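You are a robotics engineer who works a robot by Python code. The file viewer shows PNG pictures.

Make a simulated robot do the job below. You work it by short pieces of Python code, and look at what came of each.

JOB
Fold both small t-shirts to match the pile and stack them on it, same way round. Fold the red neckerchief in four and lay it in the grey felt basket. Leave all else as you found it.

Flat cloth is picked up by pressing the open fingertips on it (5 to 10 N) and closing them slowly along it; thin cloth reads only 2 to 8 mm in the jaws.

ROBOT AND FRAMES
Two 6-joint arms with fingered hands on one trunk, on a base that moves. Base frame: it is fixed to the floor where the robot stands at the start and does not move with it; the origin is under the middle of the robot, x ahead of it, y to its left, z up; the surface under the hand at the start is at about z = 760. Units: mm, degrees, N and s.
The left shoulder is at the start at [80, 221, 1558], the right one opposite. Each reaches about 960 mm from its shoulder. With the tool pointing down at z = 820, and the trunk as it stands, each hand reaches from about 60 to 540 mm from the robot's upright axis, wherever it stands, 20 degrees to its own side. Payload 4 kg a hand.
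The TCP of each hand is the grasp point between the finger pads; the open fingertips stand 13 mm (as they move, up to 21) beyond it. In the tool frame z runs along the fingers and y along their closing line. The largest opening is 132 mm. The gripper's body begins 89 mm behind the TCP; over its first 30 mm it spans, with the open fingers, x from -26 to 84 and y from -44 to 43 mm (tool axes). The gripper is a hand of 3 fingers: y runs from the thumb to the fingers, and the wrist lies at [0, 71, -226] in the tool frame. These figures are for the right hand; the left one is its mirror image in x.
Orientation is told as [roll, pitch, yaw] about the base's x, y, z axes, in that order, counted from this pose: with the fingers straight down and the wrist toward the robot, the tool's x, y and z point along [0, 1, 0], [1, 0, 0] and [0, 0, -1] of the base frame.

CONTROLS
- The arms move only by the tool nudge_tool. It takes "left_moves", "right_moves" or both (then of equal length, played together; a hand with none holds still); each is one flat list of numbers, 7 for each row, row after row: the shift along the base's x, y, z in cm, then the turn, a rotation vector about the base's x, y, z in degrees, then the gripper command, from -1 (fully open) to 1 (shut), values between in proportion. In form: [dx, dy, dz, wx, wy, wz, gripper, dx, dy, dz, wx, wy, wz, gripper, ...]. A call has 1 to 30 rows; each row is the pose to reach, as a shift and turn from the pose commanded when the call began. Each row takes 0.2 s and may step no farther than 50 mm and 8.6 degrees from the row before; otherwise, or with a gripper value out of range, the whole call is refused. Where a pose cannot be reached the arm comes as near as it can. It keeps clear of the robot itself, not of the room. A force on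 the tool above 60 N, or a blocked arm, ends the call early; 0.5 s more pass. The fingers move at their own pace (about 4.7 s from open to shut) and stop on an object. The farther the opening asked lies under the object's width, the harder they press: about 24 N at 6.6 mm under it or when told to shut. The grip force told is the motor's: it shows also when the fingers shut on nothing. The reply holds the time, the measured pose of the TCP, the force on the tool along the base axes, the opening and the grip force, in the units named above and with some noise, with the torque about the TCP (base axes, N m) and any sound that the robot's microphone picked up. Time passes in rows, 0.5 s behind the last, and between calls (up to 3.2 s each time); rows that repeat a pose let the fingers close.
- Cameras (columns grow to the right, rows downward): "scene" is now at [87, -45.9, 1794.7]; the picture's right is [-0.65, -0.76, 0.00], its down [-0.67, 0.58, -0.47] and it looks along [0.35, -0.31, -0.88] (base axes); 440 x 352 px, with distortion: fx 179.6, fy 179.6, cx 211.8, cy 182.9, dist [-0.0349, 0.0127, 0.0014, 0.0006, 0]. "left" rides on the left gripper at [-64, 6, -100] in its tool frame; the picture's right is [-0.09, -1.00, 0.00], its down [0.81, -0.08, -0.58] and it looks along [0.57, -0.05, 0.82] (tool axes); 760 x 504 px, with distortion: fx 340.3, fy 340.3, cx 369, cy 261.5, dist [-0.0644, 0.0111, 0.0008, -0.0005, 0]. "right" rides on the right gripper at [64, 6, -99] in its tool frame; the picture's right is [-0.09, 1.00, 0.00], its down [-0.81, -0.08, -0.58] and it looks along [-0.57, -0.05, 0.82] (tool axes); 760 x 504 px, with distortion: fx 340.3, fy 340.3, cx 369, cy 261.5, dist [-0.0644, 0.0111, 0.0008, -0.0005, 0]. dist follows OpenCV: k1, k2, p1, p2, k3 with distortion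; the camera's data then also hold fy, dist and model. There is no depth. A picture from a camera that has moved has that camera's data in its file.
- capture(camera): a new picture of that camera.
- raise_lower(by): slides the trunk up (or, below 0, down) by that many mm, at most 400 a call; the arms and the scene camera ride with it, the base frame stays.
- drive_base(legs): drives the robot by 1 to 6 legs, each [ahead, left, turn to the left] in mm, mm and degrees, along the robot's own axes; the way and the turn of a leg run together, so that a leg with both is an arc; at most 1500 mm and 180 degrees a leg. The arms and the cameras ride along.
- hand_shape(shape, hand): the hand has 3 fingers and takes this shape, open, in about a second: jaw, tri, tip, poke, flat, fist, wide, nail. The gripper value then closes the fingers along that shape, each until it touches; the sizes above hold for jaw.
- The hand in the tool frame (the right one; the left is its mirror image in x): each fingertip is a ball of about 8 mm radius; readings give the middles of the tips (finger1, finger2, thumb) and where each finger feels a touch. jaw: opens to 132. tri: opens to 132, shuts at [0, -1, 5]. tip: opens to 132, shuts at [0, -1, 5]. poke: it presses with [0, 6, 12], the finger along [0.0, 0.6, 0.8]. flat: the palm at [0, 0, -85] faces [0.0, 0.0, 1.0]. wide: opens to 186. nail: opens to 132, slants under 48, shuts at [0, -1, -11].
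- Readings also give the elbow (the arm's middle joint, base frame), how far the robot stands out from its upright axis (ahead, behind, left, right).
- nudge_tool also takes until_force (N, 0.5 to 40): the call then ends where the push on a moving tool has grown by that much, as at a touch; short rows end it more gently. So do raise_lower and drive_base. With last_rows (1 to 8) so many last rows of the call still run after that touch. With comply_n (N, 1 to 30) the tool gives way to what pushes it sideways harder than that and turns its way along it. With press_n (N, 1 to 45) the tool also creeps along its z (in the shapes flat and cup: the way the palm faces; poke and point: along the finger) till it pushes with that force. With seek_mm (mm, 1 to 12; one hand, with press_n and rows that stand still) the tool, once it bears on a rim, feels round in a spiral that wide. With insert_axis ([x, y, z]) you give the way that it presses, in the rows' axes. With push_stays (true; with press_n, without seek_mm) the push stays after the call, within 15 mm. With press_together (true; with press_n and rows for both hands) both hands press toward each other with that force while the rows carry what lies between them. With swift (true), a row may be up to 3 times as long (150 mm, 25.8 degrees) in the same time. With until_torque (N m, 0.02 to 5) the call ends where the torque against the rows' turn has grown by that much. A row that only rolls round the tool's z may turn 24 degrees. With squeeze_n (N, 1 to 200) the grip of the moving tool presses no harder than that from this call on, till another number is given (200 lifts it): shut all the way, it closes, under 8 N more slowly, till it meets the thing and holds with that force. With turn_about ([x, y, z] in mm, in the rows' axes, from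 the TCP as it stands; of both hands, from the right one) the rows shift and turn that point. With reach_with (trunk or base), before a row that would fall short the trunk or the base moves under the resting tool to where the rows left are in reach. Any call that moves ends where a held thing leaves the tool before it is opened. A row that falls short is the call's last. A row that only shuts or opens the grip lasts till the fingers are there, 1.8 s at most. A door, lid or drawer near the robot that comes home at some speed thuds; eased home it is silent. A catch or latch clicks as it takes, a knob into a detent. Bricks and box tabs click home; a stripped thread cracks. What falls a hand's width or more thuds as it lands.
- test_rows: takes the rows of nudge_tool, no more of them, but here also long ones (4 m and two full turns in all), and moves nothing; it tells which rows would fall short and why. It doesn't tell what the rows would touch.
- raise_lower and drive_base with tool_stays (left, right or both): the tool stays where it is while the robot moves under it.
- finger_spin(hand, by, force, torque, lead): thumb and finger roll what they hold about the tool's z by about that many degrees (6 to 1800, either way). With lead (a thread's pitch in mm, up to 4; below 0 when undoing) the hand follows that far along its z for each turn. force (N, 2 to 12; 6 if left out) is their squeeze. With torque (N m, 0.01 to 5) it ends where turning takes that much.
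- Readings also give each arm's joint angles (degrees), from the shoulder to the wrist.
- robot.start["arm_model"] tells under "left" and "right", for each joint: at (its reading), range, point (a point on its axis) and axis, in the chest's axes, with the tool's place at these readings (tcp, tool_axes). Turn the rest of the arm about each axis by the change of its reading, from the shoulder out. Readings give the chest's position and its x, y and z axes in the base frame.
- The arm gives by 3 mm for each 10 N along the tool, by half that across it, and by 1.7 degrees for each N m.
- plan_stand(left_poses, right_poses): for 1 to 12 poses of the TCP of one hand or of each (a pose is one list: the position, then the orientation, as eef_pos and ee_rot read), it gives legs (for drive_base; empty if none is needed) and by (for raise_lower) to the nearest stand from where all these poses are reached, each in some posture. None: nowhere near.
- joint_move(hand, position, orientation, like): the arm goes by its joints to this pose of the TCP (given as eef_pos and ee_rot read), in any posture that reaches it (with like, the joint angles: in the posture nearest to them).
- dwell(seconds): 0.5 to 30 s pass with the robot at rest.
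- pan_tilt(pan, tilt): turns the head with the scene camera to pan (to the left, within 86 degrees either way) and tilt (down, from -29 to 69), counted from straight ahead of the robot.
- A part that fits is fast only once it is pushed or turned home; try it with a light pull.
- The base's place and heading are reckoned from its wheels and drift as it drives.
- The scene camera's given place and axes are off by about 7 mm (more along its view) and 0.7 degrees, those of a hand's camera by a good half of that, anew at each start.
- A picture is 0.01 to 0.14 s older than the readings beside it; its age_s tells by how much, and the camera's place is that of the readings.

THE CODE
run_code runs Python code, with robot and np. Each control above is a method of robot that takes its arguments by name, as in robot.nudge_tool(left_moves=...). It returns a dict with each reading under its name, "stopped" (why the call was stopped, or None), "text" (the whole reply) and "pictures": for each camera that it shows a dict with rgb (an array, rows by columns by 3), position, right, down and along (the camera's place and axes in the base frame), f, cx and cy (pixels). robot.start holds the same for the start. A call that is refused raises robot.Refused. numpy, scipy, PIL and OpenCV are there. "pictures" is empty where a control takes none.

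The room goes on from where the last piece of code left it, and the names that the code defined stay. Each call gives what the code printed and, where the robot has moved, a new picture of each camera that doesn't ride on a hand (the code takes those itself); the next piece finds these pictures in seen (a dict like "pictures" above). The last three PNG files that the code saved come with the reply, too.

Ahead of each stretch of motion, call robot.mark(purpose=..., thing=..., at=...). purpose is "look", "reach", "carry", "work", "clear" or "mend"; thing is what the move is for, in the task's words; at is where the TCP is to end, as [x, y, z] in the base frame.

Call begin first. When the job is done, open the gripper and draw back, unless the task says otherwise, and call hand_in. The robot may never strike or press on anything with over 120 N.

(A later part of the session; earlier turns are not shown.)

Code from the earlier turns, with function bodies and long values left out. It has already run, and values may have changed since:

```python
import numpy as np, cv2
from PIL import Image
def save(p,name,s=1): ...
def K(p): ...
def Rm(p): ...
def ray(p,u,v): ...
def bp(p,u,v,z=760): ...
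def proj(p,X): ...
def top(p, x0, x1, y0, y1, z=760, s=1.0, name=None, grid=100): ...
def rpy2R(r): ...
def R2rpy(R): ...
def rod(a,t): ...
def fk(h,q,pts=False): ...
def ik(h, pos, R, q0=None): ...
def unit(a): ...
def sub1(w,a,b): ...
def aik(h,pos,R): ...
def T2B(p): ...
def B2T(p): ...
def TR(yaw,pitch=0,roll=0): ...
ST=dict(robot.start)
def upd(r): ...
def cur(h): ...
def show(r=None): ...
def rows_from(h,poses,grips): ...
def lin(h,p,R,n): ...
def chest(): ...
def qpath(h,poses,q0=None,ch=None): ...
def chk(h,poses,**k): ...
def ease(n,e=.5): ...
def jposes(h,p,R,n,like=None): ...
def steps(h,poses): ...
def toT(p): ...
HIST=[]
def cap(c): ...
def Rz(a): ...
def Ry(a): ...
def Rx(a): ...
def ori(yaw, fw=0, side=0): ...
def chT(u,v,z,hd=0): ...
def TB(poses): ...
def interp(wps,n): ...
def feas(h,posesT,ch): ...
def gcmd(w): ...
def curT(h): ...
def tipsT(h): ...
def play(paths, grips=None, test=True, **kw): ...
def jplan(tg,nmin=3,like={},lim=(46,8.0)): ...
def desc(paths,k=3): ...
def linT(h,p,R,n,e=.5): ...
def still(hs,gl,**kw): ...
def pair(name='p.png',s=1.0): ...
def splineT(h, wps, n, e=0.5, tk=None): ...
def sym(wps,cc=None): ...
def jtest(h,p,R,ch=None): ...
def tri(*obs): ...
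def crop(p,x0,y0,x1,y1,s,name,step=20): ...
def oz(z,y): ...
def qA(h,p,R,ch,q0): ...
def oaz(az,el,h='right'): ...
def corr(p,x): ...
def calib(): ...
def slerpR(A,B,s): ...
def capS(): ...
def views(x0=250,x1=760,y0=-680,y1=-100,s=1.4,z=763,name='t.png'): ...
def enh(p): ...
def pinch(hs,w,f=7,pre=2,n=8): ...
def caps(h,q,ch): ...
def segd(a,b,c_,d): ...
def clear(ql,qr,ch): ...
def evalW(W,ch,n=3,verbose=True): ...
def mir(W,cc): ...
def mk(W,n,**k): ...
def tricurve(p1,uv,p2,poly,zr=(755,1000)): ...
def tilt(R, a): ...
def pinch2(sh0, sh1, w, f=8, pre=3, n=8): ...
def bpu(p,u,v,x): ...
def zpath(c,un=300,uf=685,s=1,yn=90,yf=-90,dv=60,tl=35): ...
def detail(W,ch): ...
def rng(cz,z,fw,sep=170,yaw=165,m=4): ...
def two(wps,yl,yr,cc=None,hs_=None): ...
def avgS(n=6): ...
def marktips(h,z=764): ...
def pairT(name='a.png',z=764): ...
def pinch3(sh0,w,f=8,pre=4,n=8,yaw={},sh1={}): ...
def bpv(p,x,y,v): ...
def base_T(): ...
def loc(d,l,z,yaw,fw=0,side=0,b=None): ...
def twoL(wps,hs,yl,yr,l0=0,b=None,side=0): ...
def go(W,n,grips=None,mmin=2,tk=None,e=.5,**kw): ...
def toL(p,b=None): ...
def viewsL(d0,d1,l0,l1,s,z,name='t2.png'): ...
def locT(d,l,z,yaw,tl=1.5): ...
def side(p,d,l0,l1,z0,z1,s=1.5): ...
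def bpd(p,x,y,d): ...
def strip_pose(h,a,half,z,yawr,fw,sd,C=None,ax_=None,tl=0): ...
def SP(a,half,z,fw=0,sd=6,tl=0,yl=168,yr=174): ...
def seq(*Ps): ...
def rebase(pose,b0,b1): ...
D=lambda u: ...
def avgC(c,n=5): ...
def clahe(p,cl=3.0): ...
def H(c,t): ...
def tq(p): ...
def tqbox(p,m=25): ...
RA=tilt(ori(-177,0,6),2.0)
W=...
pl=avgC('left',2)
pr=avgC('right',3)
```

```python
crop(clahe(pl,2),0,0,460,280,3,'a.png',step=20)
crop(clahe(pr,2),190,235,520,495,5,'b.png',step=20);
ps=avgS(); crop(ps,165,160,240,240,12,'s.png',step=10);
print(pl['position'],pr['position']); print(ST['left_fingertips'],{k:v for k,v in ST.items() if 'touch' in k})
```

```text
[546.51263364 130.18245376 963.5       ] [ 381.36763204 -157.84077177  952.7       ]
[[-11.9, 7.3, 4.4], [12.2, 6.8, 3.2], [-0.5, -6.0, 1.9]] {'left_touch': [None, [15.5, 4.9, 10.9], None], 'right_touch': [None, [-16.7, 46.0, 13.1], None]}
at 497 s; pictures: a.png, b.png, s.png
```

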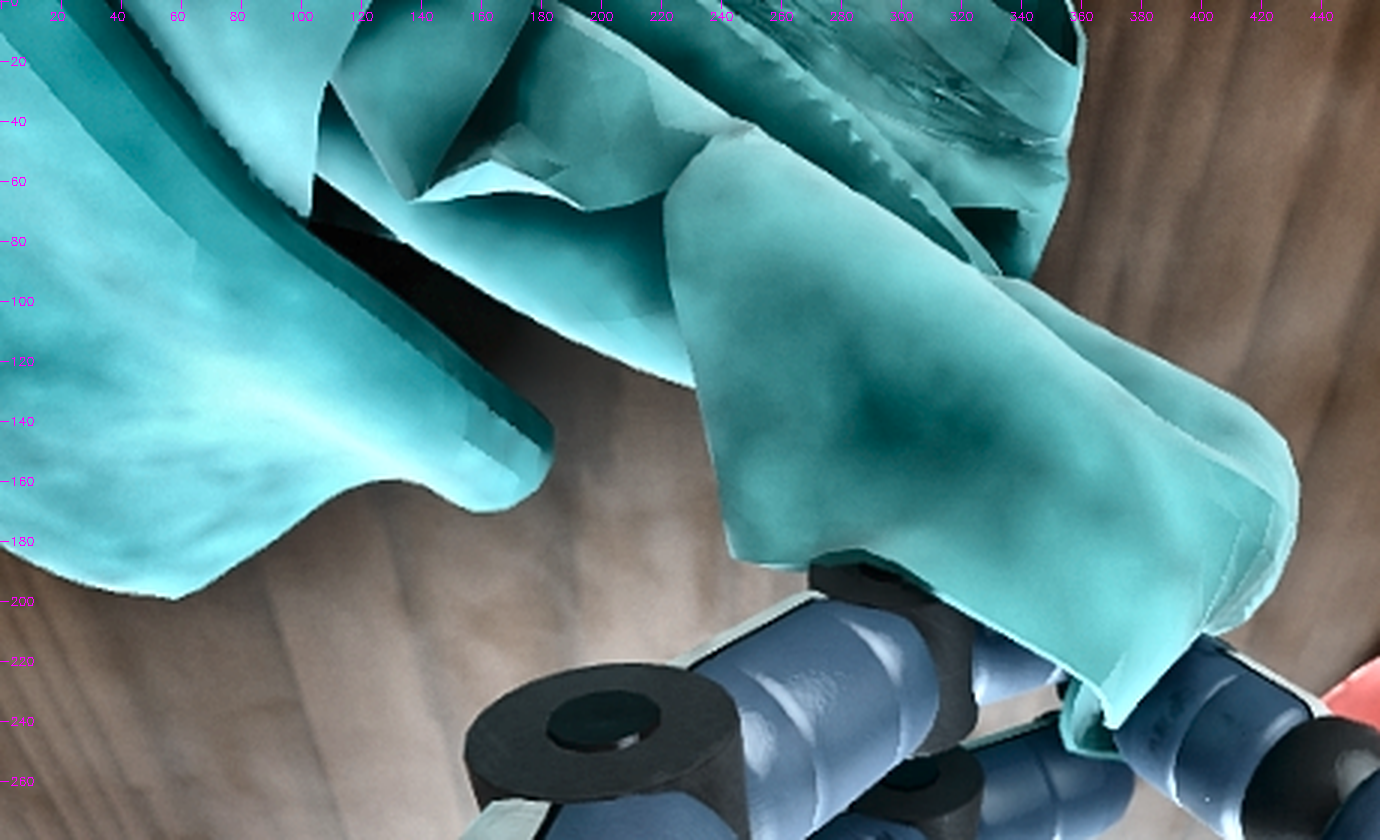

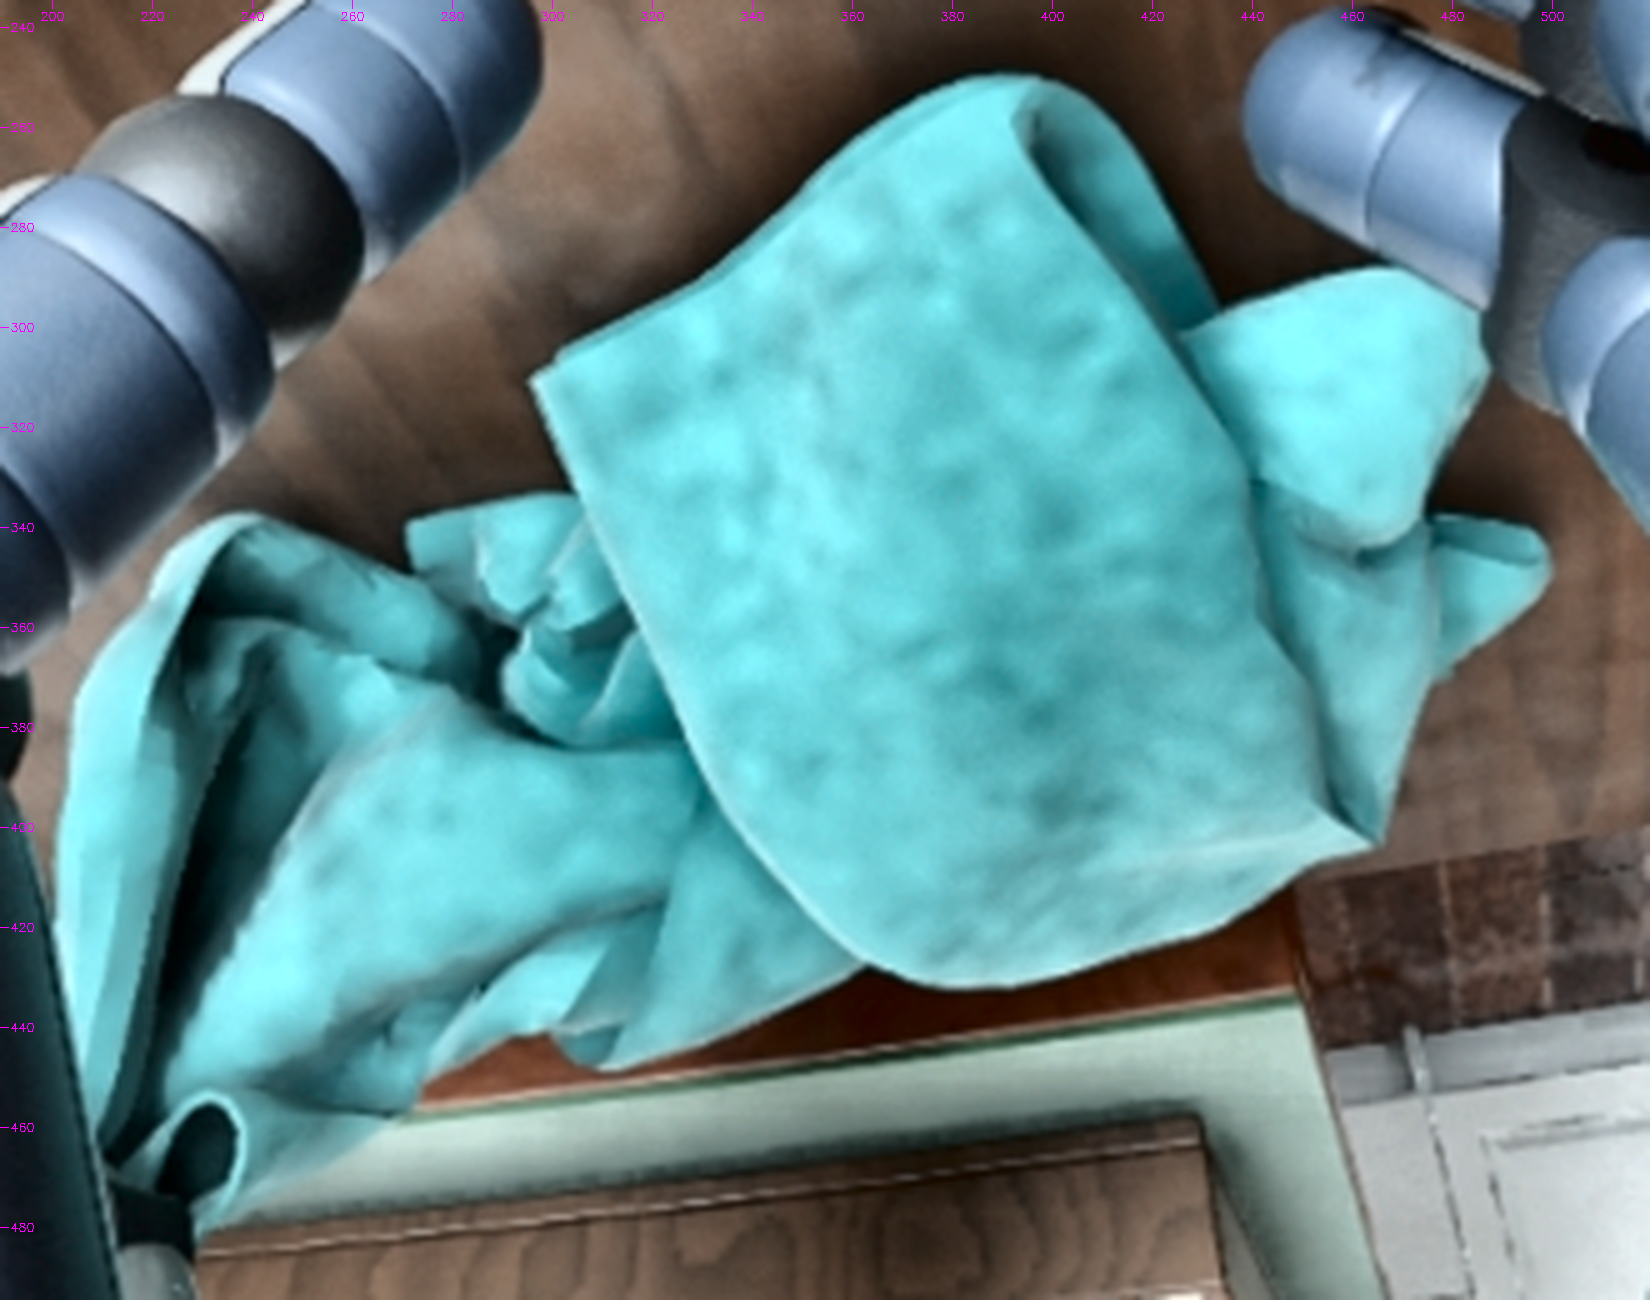

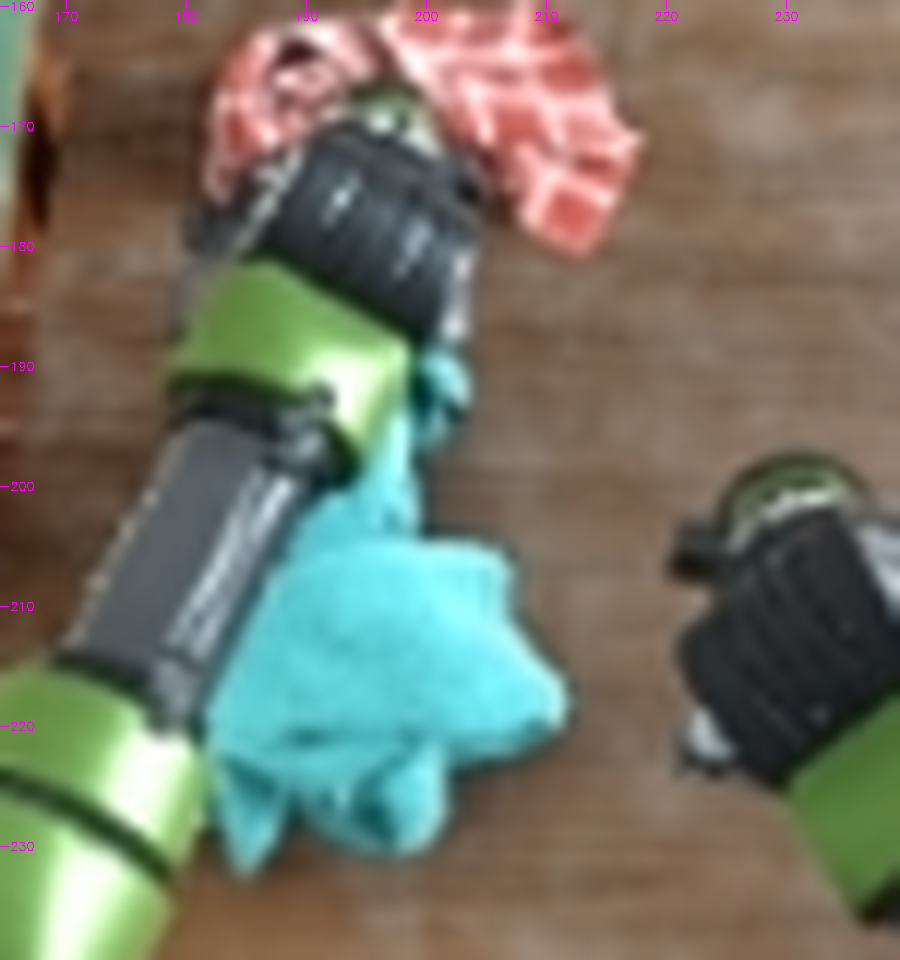

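```python
def avgH(c,t0,t1):
    L=[x[2] for x in HIST if x[0]==c and t0<=x[1]<=t1]; p=dict(L[-1]); p['rgb']=np.mean([q['rgb'].astype(float) for q in L],0); return p
def hp(p,s0=.8,s1=6,k=900):
    g=np.log(p['rgb'].astype(float).sum(-1)+10); h=cv2.GaussianBlur(g,(0,0),s0)-cv2.GaussianBlur(g,(0,0),s1)
    q=dict(p); q['rgb']=np.repeat(np.clip(128+h*k,0,255).astype(np.uint8)[...,None],3,-1); return q
a=crop(hp(avgH('left',484,486),k=1500),70,0,410,250,3,None); b=crop(hp(avgC('right',10),k=1500),190,240,530,490,3,None)
Image.fromarray(np.hstack([a,b])).save('a.png')
crop(hp(avgC('left',8),k=1200),0,0,460,280,3,'b.png');
```

```text
at 497 s; pictures: b.png
```

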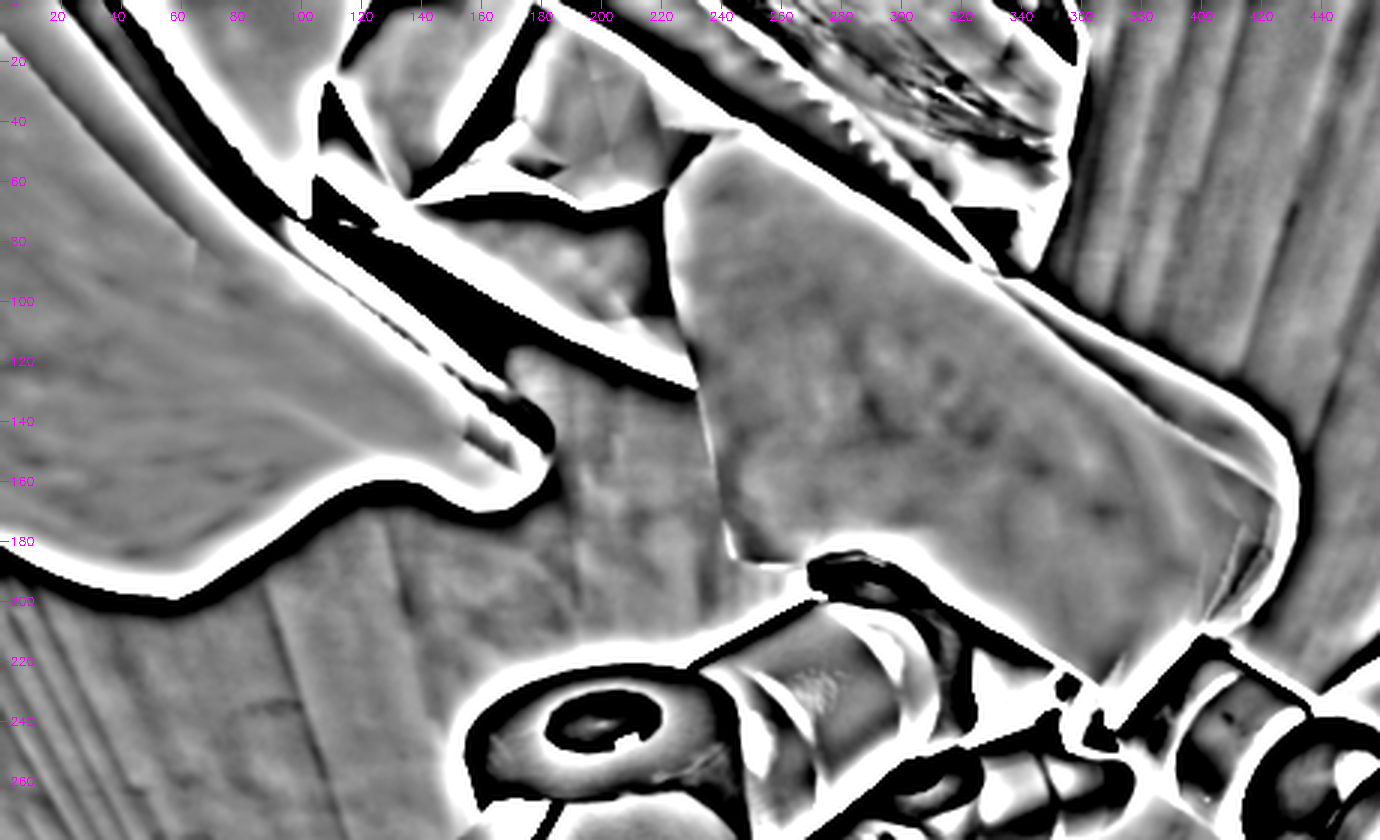

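```python
Image.fromarray(a).save('a.png'); Image.fromarray(b).save('b.png')
```

```text
at 497 s; pictures: a.png, b.png
```

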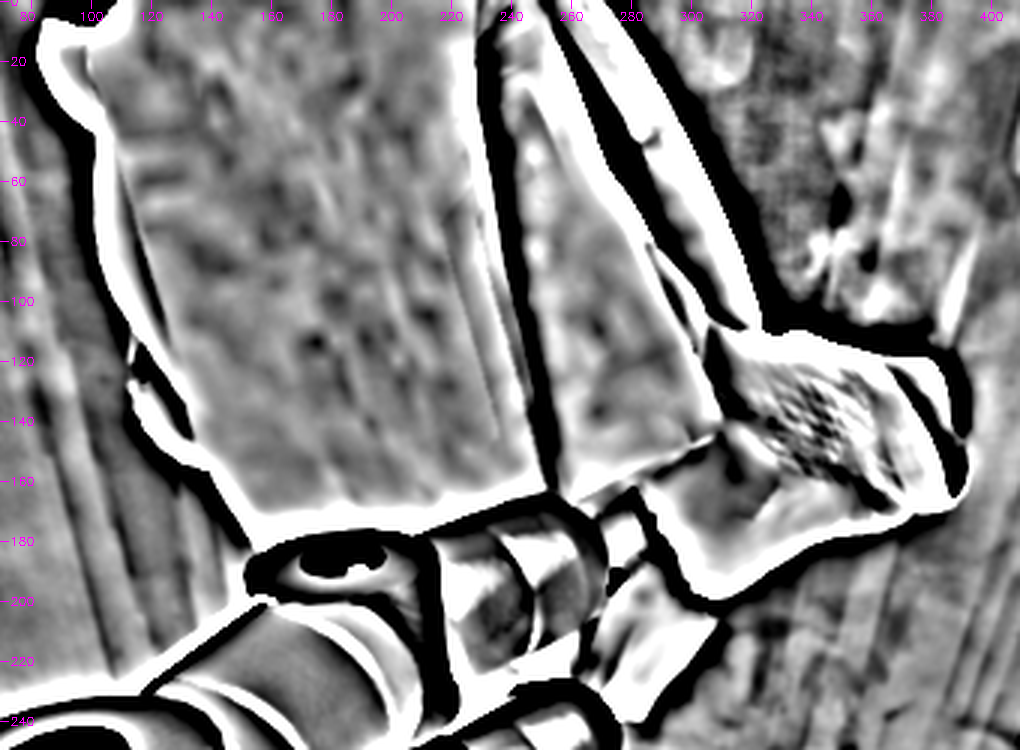

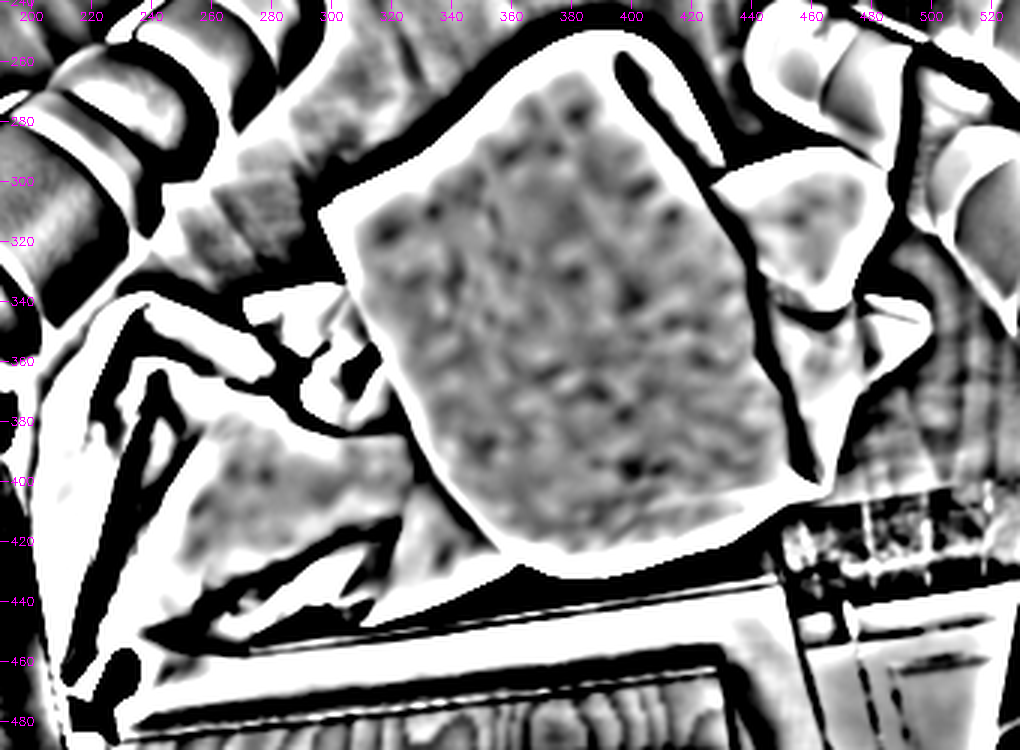

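```python
pl=avgC('left',3); pr=avgC('right',3)
print('roll end',tri((pl,178,163),(pr,297,311)),tri((pl,160,170),(pr,301,306)))
print('near corner',tri((pl,58,199),(pr,385,253)))
print('valley',tri((pl,128,160),(pr,330,290)))
for n,b in [('under',(272,340)),('under2',(303,334)),('lump',(430,301)),('lump',(468,289)),('seam',(432,294))]: print(n,[bp(pr,*b,z).round() for z in (763,780)])
Image.fromarray(np.hstack([top(p,320,600,-60,200,z=780,s=2.8,grid=20) for p in (clahe(pl,2),clahe(pr,2))])).save('t2.png')
```

```text
roll end (array([483.2,  27.7, 773. ]), [1.2, 1.2]) (array([475.2,  22. , 775.1]), [3.0, 3.0])
near corner (array([405.6,  -9. , 768.9]), [2.0, 2.0])
valley (array([453.1,  20.7, 765. ]), [1.6, 1.6])
under [array([527.,  68., 763.]), array([514.,  48., 780.])]
under2 [array([497.,  68., 763.]), array([487.,  48., 780.])]
lump [array([381.,  58., 763.]), array([381.,  38., 780.])]
lump [array([349.,  53., 763.]), array([352.,  34., 780.])]
seam [array([378.,  50., 763.]), array([378.,  31., 780.])]
at 497 s; pictures: t2.png
```

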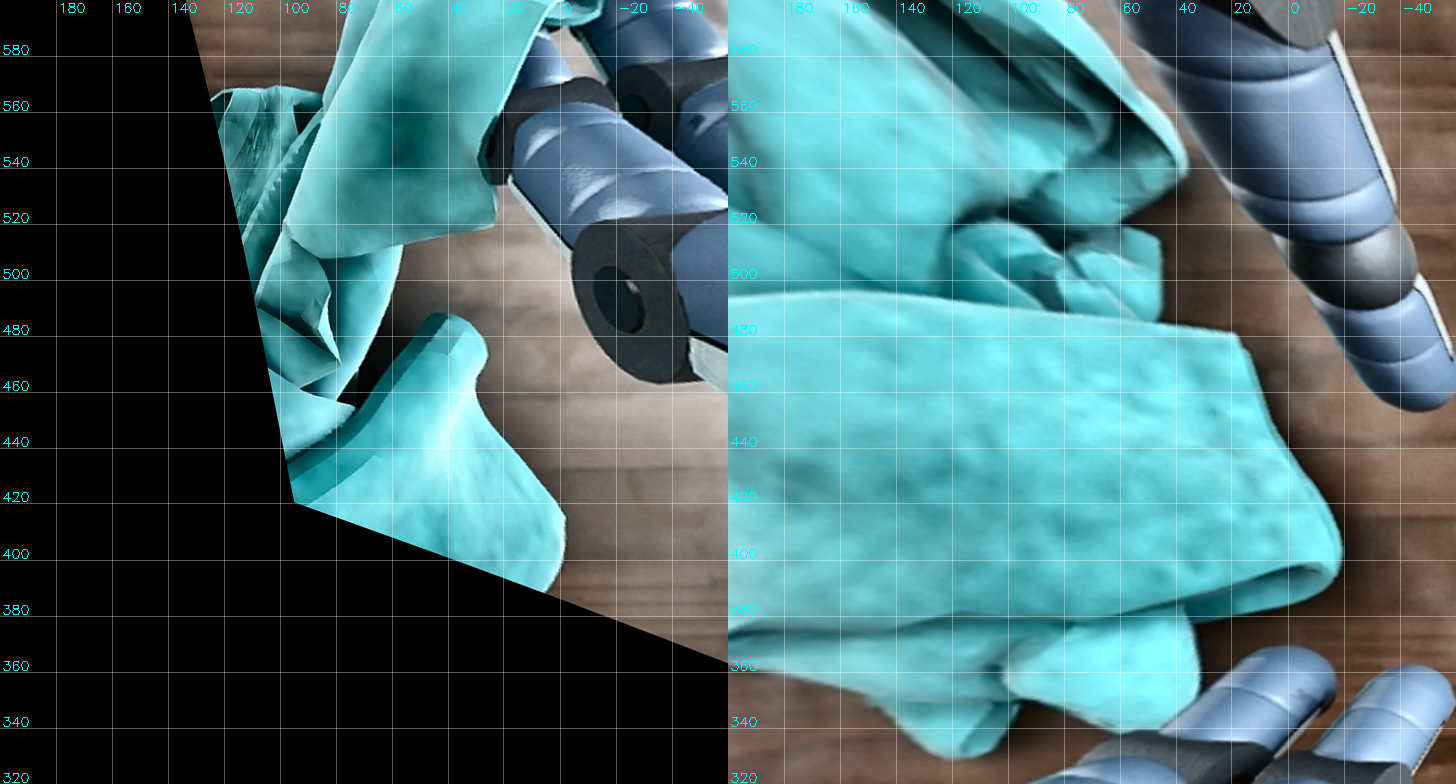

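```python
RB=tilt(ori(188,0,3),1.5)
W={'left':[(np.array([578,85,876.]),ori(-171,8,-6)),(np.array([580,120,880.]),ori(-170,8,-8)),(np.array([580,128,880.]),ori(-170,8,-8))],
   'right':[(np.array([415,-25,850.]),ori(178,0,5)),(np.array([431,22,820.]),RB),(np.array([433,28,786.]),RB)]}
print(evalW(W,chest()), qA('right',np.array([433,28,765.]),RB,chest(),None))
robot.mark(purpose='reach',thing='turquoise t-shirt sleeve',at=T2B([433,28,786]).tolist())
go(W,8,grips={'right':gcmd(50)})
print(tipsT('right').round(1))
pair('a.png')
```

```text
({'left': 20, 'right': 39}, 56) (array([ -40.71807982,    7.02832719,    0.        ,   58.49022563,
        -32.52844877,  -34.74098794, -124.05530319]), np.float64(47.94469680983734))
left min margin 20 max step 2 end q [  -8.    4.    0.   80.  -11.  -38. -152.]
right min margin 38 max step 5 end q [ -41.    5.    0.   65.  -29.  -39. -128.]
  rows 8 steps [22.7  4.8]
t 499.5 stopped None chestT [   6.  -21. 1535.] base [-1.9, -22.3, -14.2]
  left T [579.5 128.7 880.2] rpy [   9.5    6.4 -169. ] F [-0.6 -0.7 -0.9] w 4.3 gf 10.4 q [  -8    4    0   81  -10  -38 -153]
  right T [433.2  28.2 786.2] rpy [  -3.1   -1.  -172. ] F [-0.2 -0.4  0.6] w 49.2 gf 0.0 q [ -41    4    0   66  -30  -39 -128]
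[[402.1  12.1 779.9]
 [399.2  35.9 781.5]
 [467.7  32.6 781.6]]
at 499 s; pictures: scene, a.png
```

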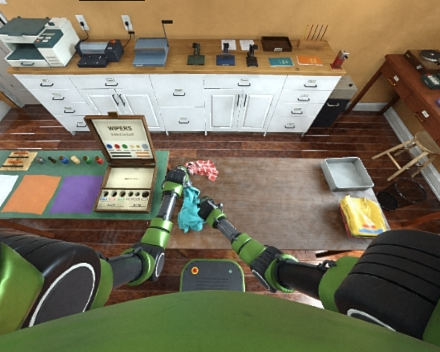

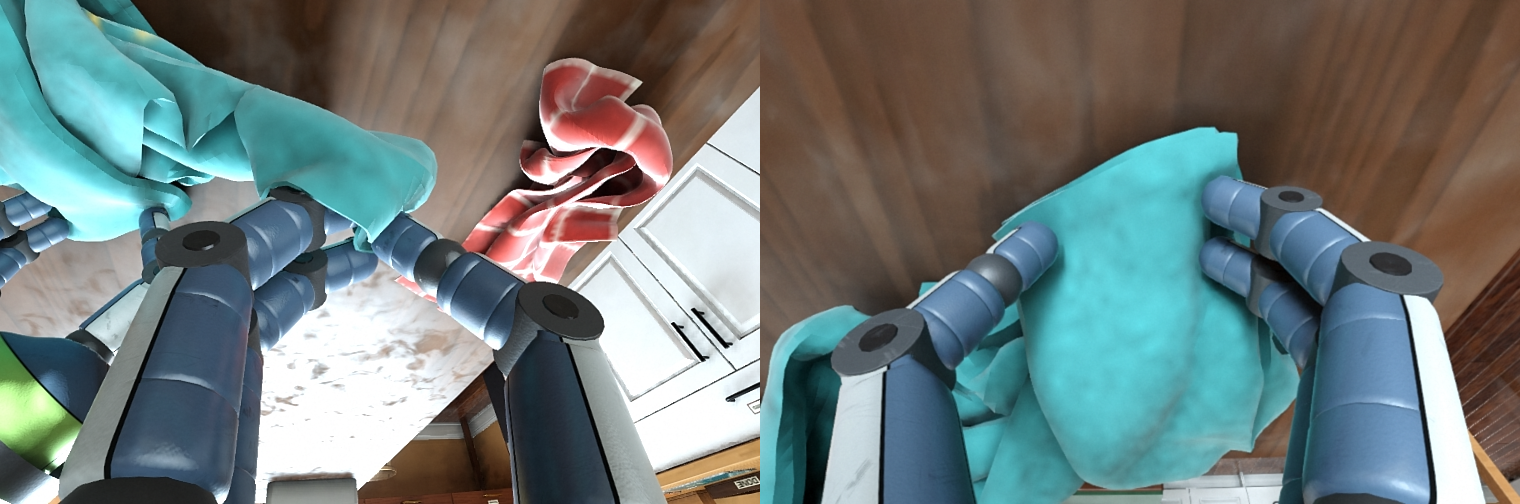

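```python
pinch3({'right':[0,-2,-8]},50,f=8,pre=4,n=9)
print(tipsT('right').round(1)); pair('a.png')
```

```text
t 504.4 stopped None chestT [   5.  -21. 1535.] base [-1.9, -22.3, -14.2]
  left T [579.3 128.7 880.5] rpy [   9.5    6.4 -169. ] F [-0.5 -0.2 -0.3] w 4.3 gf 10.5 q [  -8    4    0   81  -10  -38 -153]
  right T [433.4  27.1 776.4] rpy [  -3.2   -1.  -172. ] F [-1.7 -0.6  7.3] w 15.5 gf 23.9 q [ -41    5    0   63  -31  -37 -126]
right [[11.5, 10.7, 2.9], [-12.2, 11.8, 2.5], [-0.2, -10.5, 1.5]]
[[424.3  14.4 773. ]
 [420.   37.6 774.8]
 [443.8  28.8 774.7]]
at 504 s; pictures: scene, a.png
```

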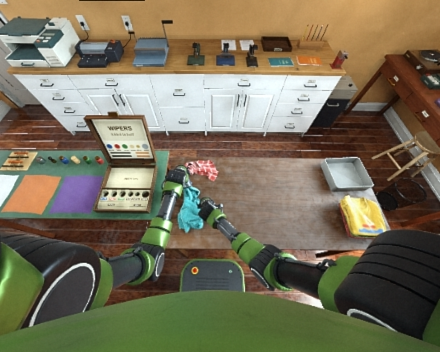

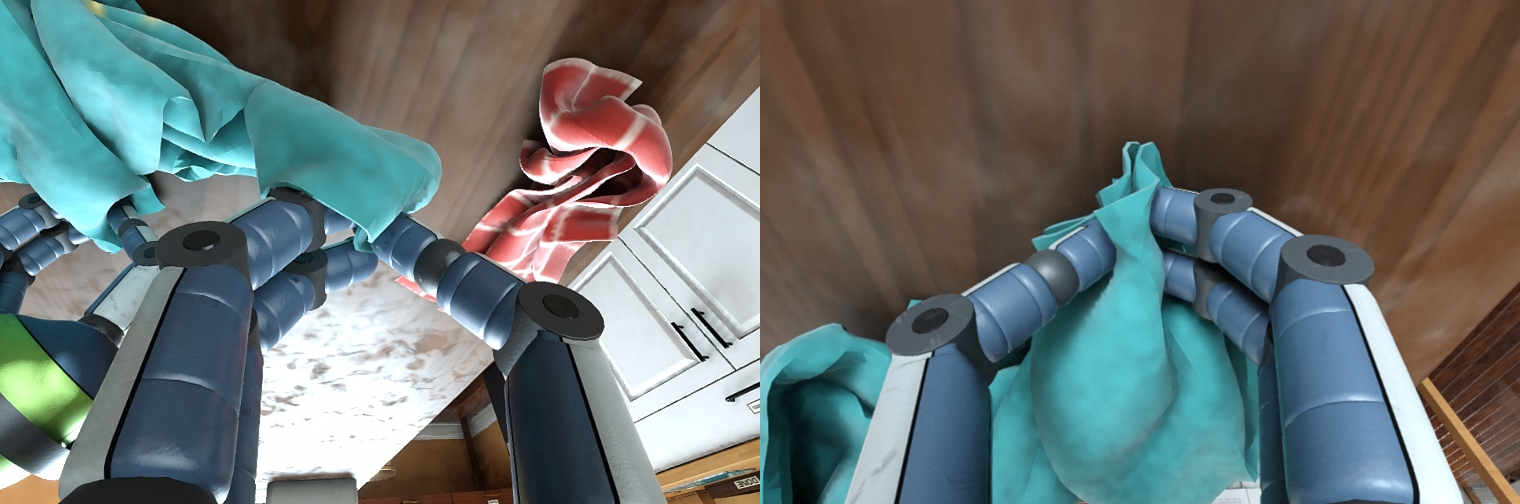

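```python
W={'left':[(np.array([565,135,930.]),ori(-169,14,-6)),(np.array([515,140,1050.]),ori(-168,34,-3)),loc(450,150,1180,-167,55)],
   'right':[(np.array([432,-15,850.]),ori(183,6,3)),(np.array([440,-150,1020.]),ori(172,30,2)),loc(450,-270,1180,163,55)]}
print(evalW(W,chest()))
robot.mark(purpose='work',thing='turquoise t-shirt',at=T2B(W['right'][-1][0]).tolist())
go(W,18)
pair('a.png'); ps=avgS(3); crop(ps,130,130,330,290,6,'s.png');
```

```text
({'left': 9, 'right': 3}, 85)
left min margin 9 max step 6 end q [-31. -32.   0. 138. -78. -40. -99.]
right min margin 3 max step 17 end q [  11.  -36.    0.  140.    3.  -10. -169.]
  rows 18 steps [35.4  4.4]
t 508.7 stopped None chestT [   4.  -21. 1535.] base [-1.9, -22.3, -14.2]
  left T [ 453.5  126.  1182.4] rpy [  19.6   52.9 -156.6] F [ -0.8 -13.1  -2.5] w 3.3 gf 24.0 q [-31 -32   0 138 -78 -40 -98]
  right T [ 453.5 -289.6 1177.7] rpy [-22.9  51.3 152. ] F [-2.4  9.4 -1.8] w 10.9 gf 23.8 q [  11  -37    0  140    2  -10 -168]
at 510 s; pictures: scene, a.png, s.png
```

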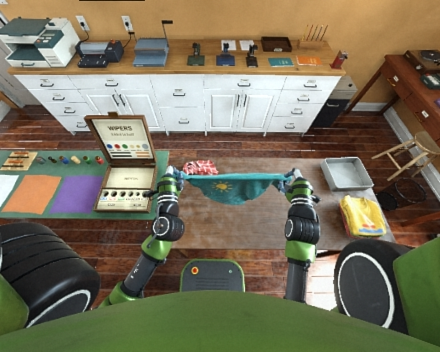

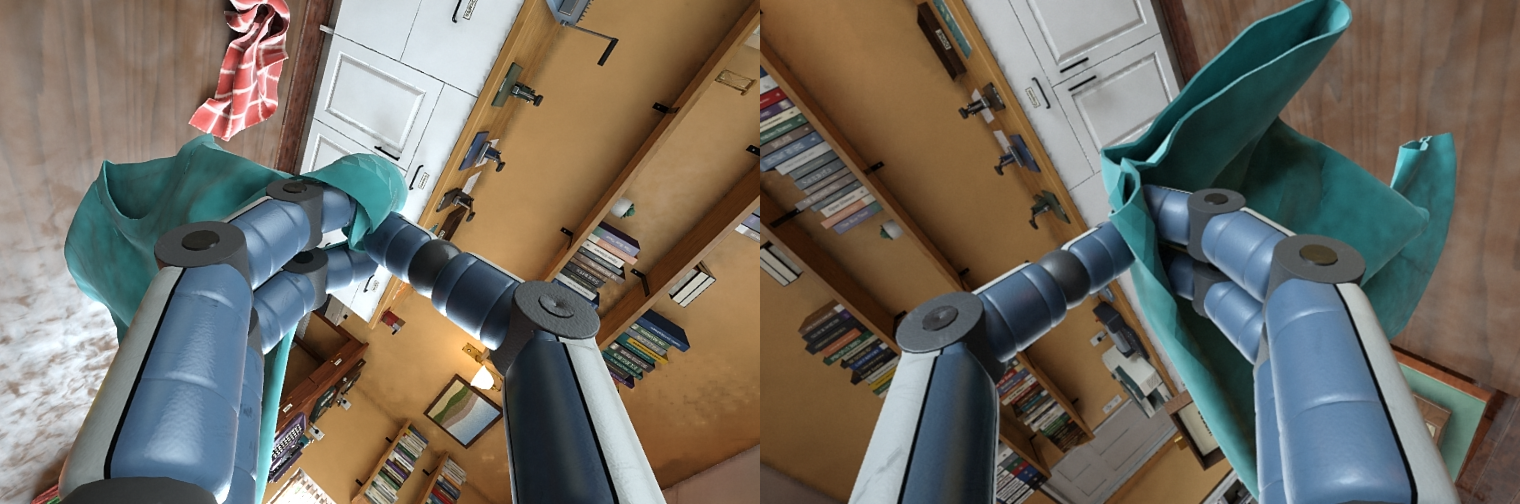

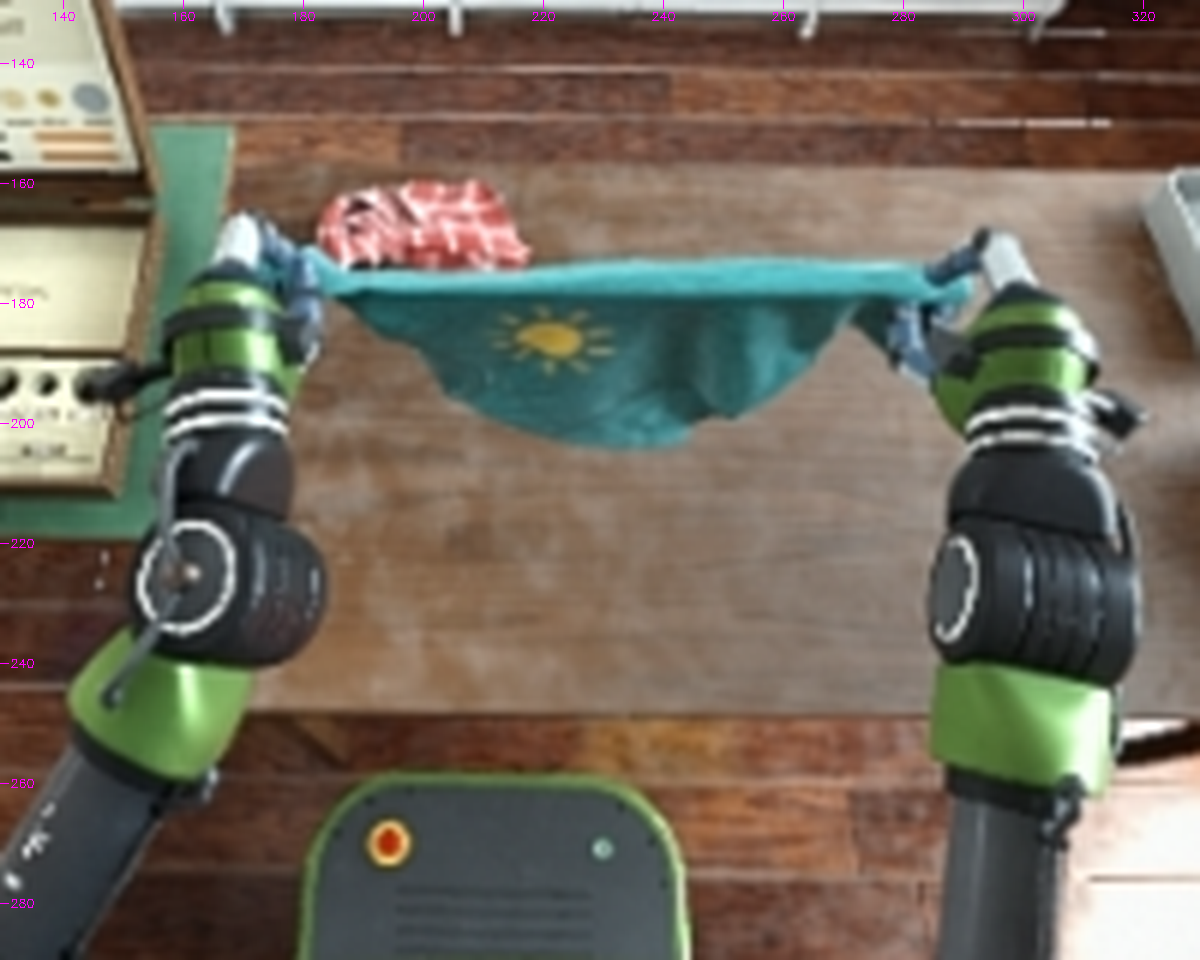

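```python
ps=avgS(8); pl=avgC('left',4); pr=avgC('right',4)
Image.fromarray(side(clahe(ps,2),455,-340,180,700,1230,s=2.0)).save('s.png')
crop(clahe(pl,3),30,100,450,504,3,'a.png')
crop(clahe(pr,3),300,0,720,504,2,'b.png');
print(pl['position'].round(),pr['position'].round())
```

```text
[ 360.  187. 1221.] [ 358. -351. 1215.]
at 510 s; pictures: s.png, a.png, b.png
```

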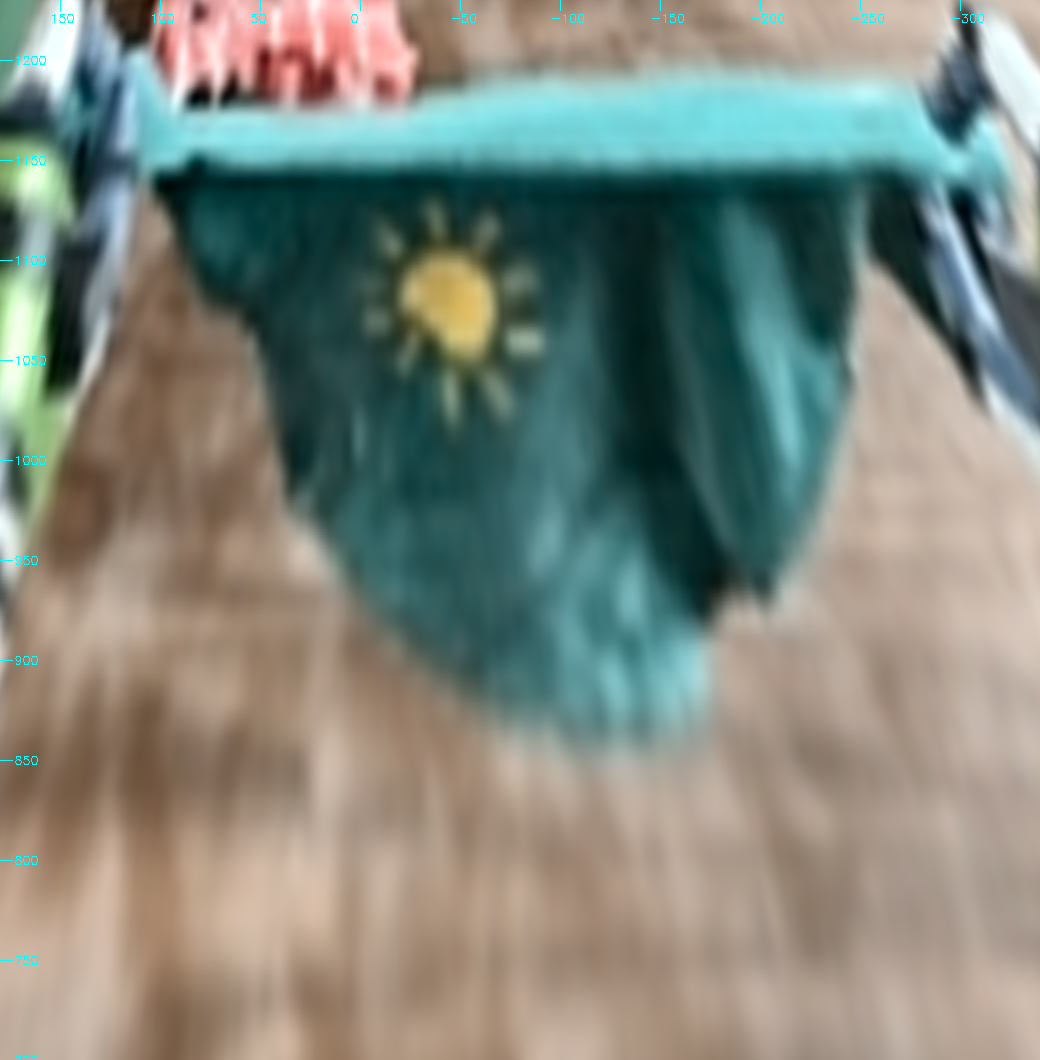

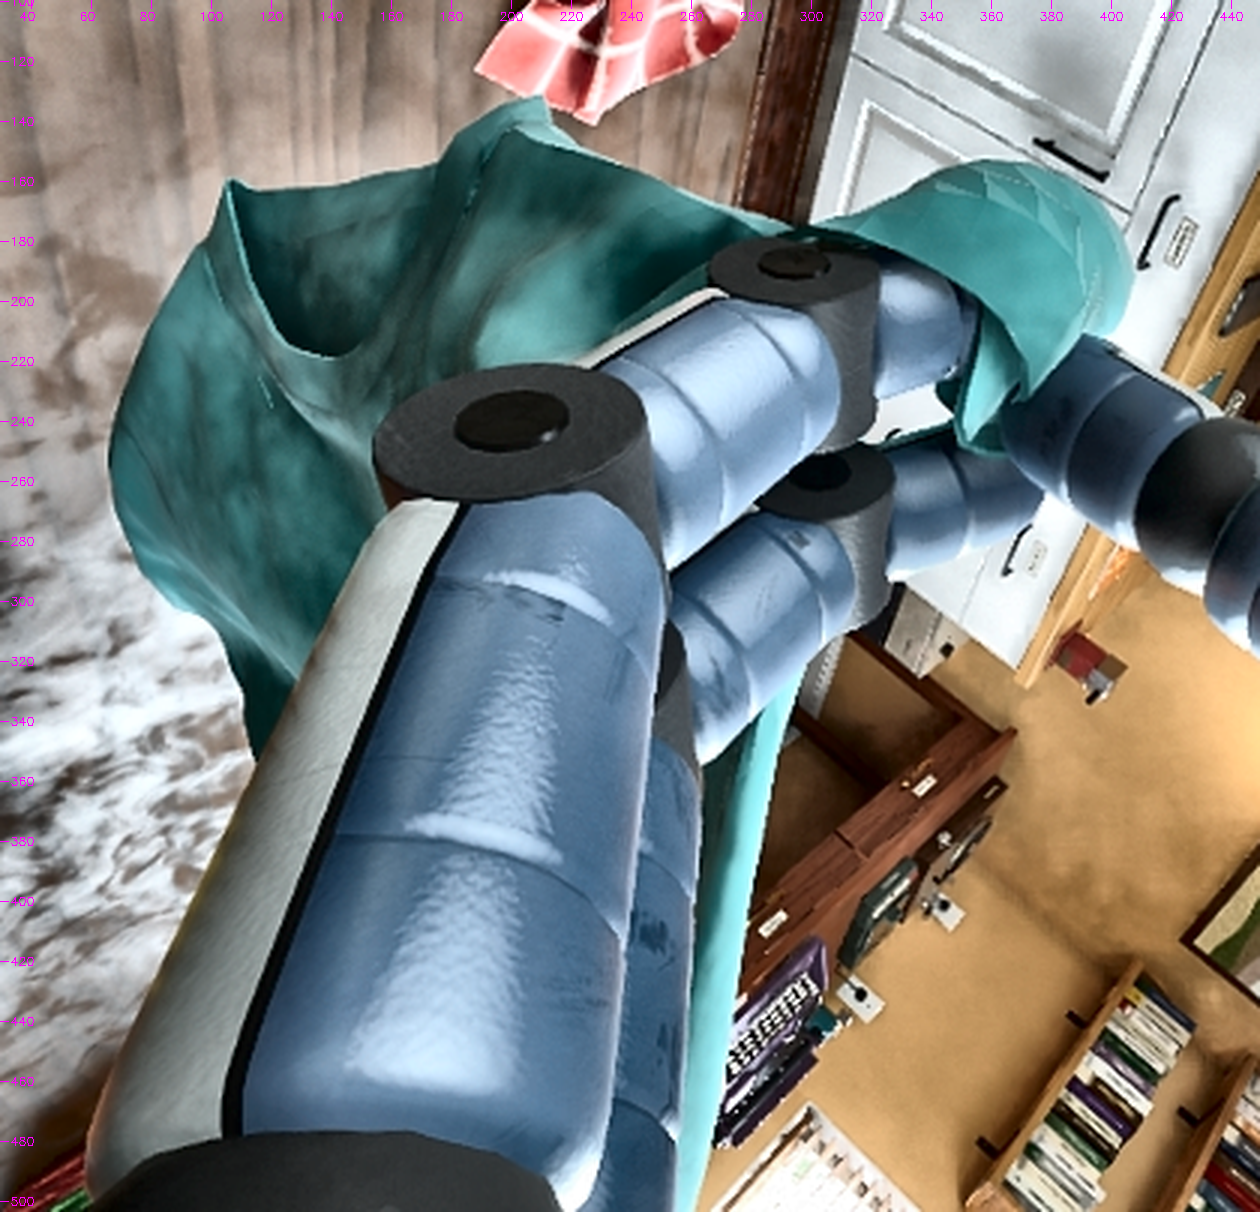

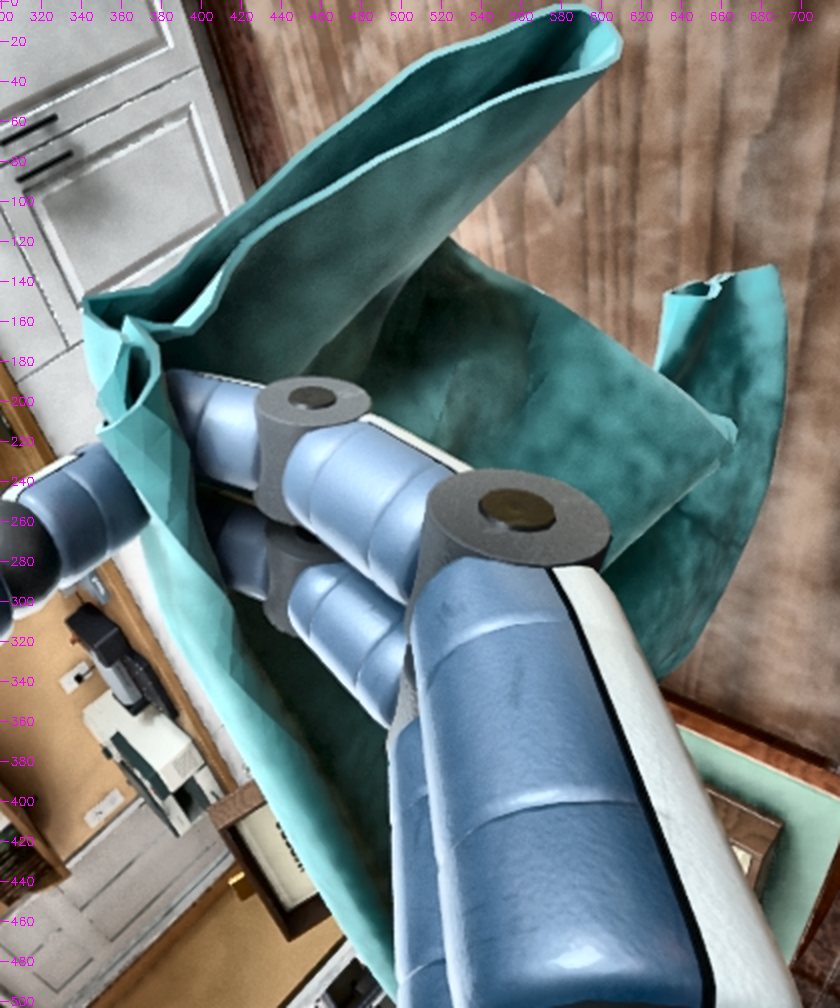

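```python
def atu(p,x,y,us=(400,455,510)):
    d=ray(p,x,y); o=np.array(p['position']); return [(o+d*(u-o[0])/d[0]).round().astype(int).tolist() for u in us]
for n,q in [('collar a',(107,160)),('collar b',(175,157)),('U bottom',(140,219)),('peak',(208,132)),('outline',(67,250)),('notch',(92,303)),('low',(115,350))]: print('L',n,atu(pl,*q),[bp(pl,*q,z).round().astype(int).tolist() for z in (1000,900)])
for n,q in [('cuff end',(605,15)),('armpit',(523,120)),('corner',(667,215)),('small tube',(632,146)),('small tube2',(686,132)),('outline',(690,230)),('o2',(630,338))]: print('R',n,atu(pr,*q),[bp(pr,*q,z).round().astype(int).tolist() for z in (1000,900)])
a=side(pl,455,-340,180,700,1230,s=1.3); b=side(pr,455,-340,180,700,1230,s=1.3)
Image.fromarray(np.hstack([a,b])).save('a.png')
```

```text
L collar a [[400, 135, 1122], [455, 64, 986], [510, -7, 850]] [[449, 71, 1000], [490, 19, 900]]
L collar b [[400, 152, 1155], [455, 102, 1064], [510, 53, 973]] [[493, 68, 1000], [554, 14, 900]]
L U bottom [[400, 126, 1139], [455, 42, 1026], [510, -43, 912]] [[467, 23, 1000], [516, -52, 900]]
L peak [[400, 161, 1165], [455, 126, 1089], [510, 91, 1012]] [[518, 85, 1000], [590, 39, 900]]
L outline [[400, 71, 1075], [455, -89, 872], [510, -249, 670]] [[420, 12, 1000], [447, -67, 900]]
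L notch [[400, 53, 1092], [455, -131, 914], [510, -316, 736]] [[428, -42, 1000], [459, -146, 900]]
L low [[400, 37, 1108], [455, -171, 953], [510, -378, 797]] [[438, -108, 1000], [474, -242, 900]]
R cuff end [[400, -335, 1128], [455, -314, 1014], [510, -294, 900]] [[462, -312, 1000], [510, -294, 900]]
R armpit [[400, -326, 1159], [455, -294, 1086], [510, -262, 1013]] [[520, -256, 1000], [596, -212, 900]]
R corner [[400, -256, 1085], [455, -133, 915], [510, -9, 744]] [[427, -195, 1000], [460, -122, 900]]
R small tube [[400, -299, 1115], [455, -231, 985], [510, -163, 854]] [[449, -239, 1000], [491, -187, 900]]
R small tube2 [[400, -284, 1076], [455, -198, 893], [510, -111, 710]] [[423, -248, 1000], [453, -201, 900]]
R outline [[400, -230, 1056], [455, -70, 848], [510, 89, 639]] [[415, -187, 1000], [441, -110, 900]]
R o2 [[400, -208, 1109], [455, -22, 970], [510, 165, 831]] [[443, -62, 1000], [483, 73, 900]]
at 510 s; pictures: a.png
```

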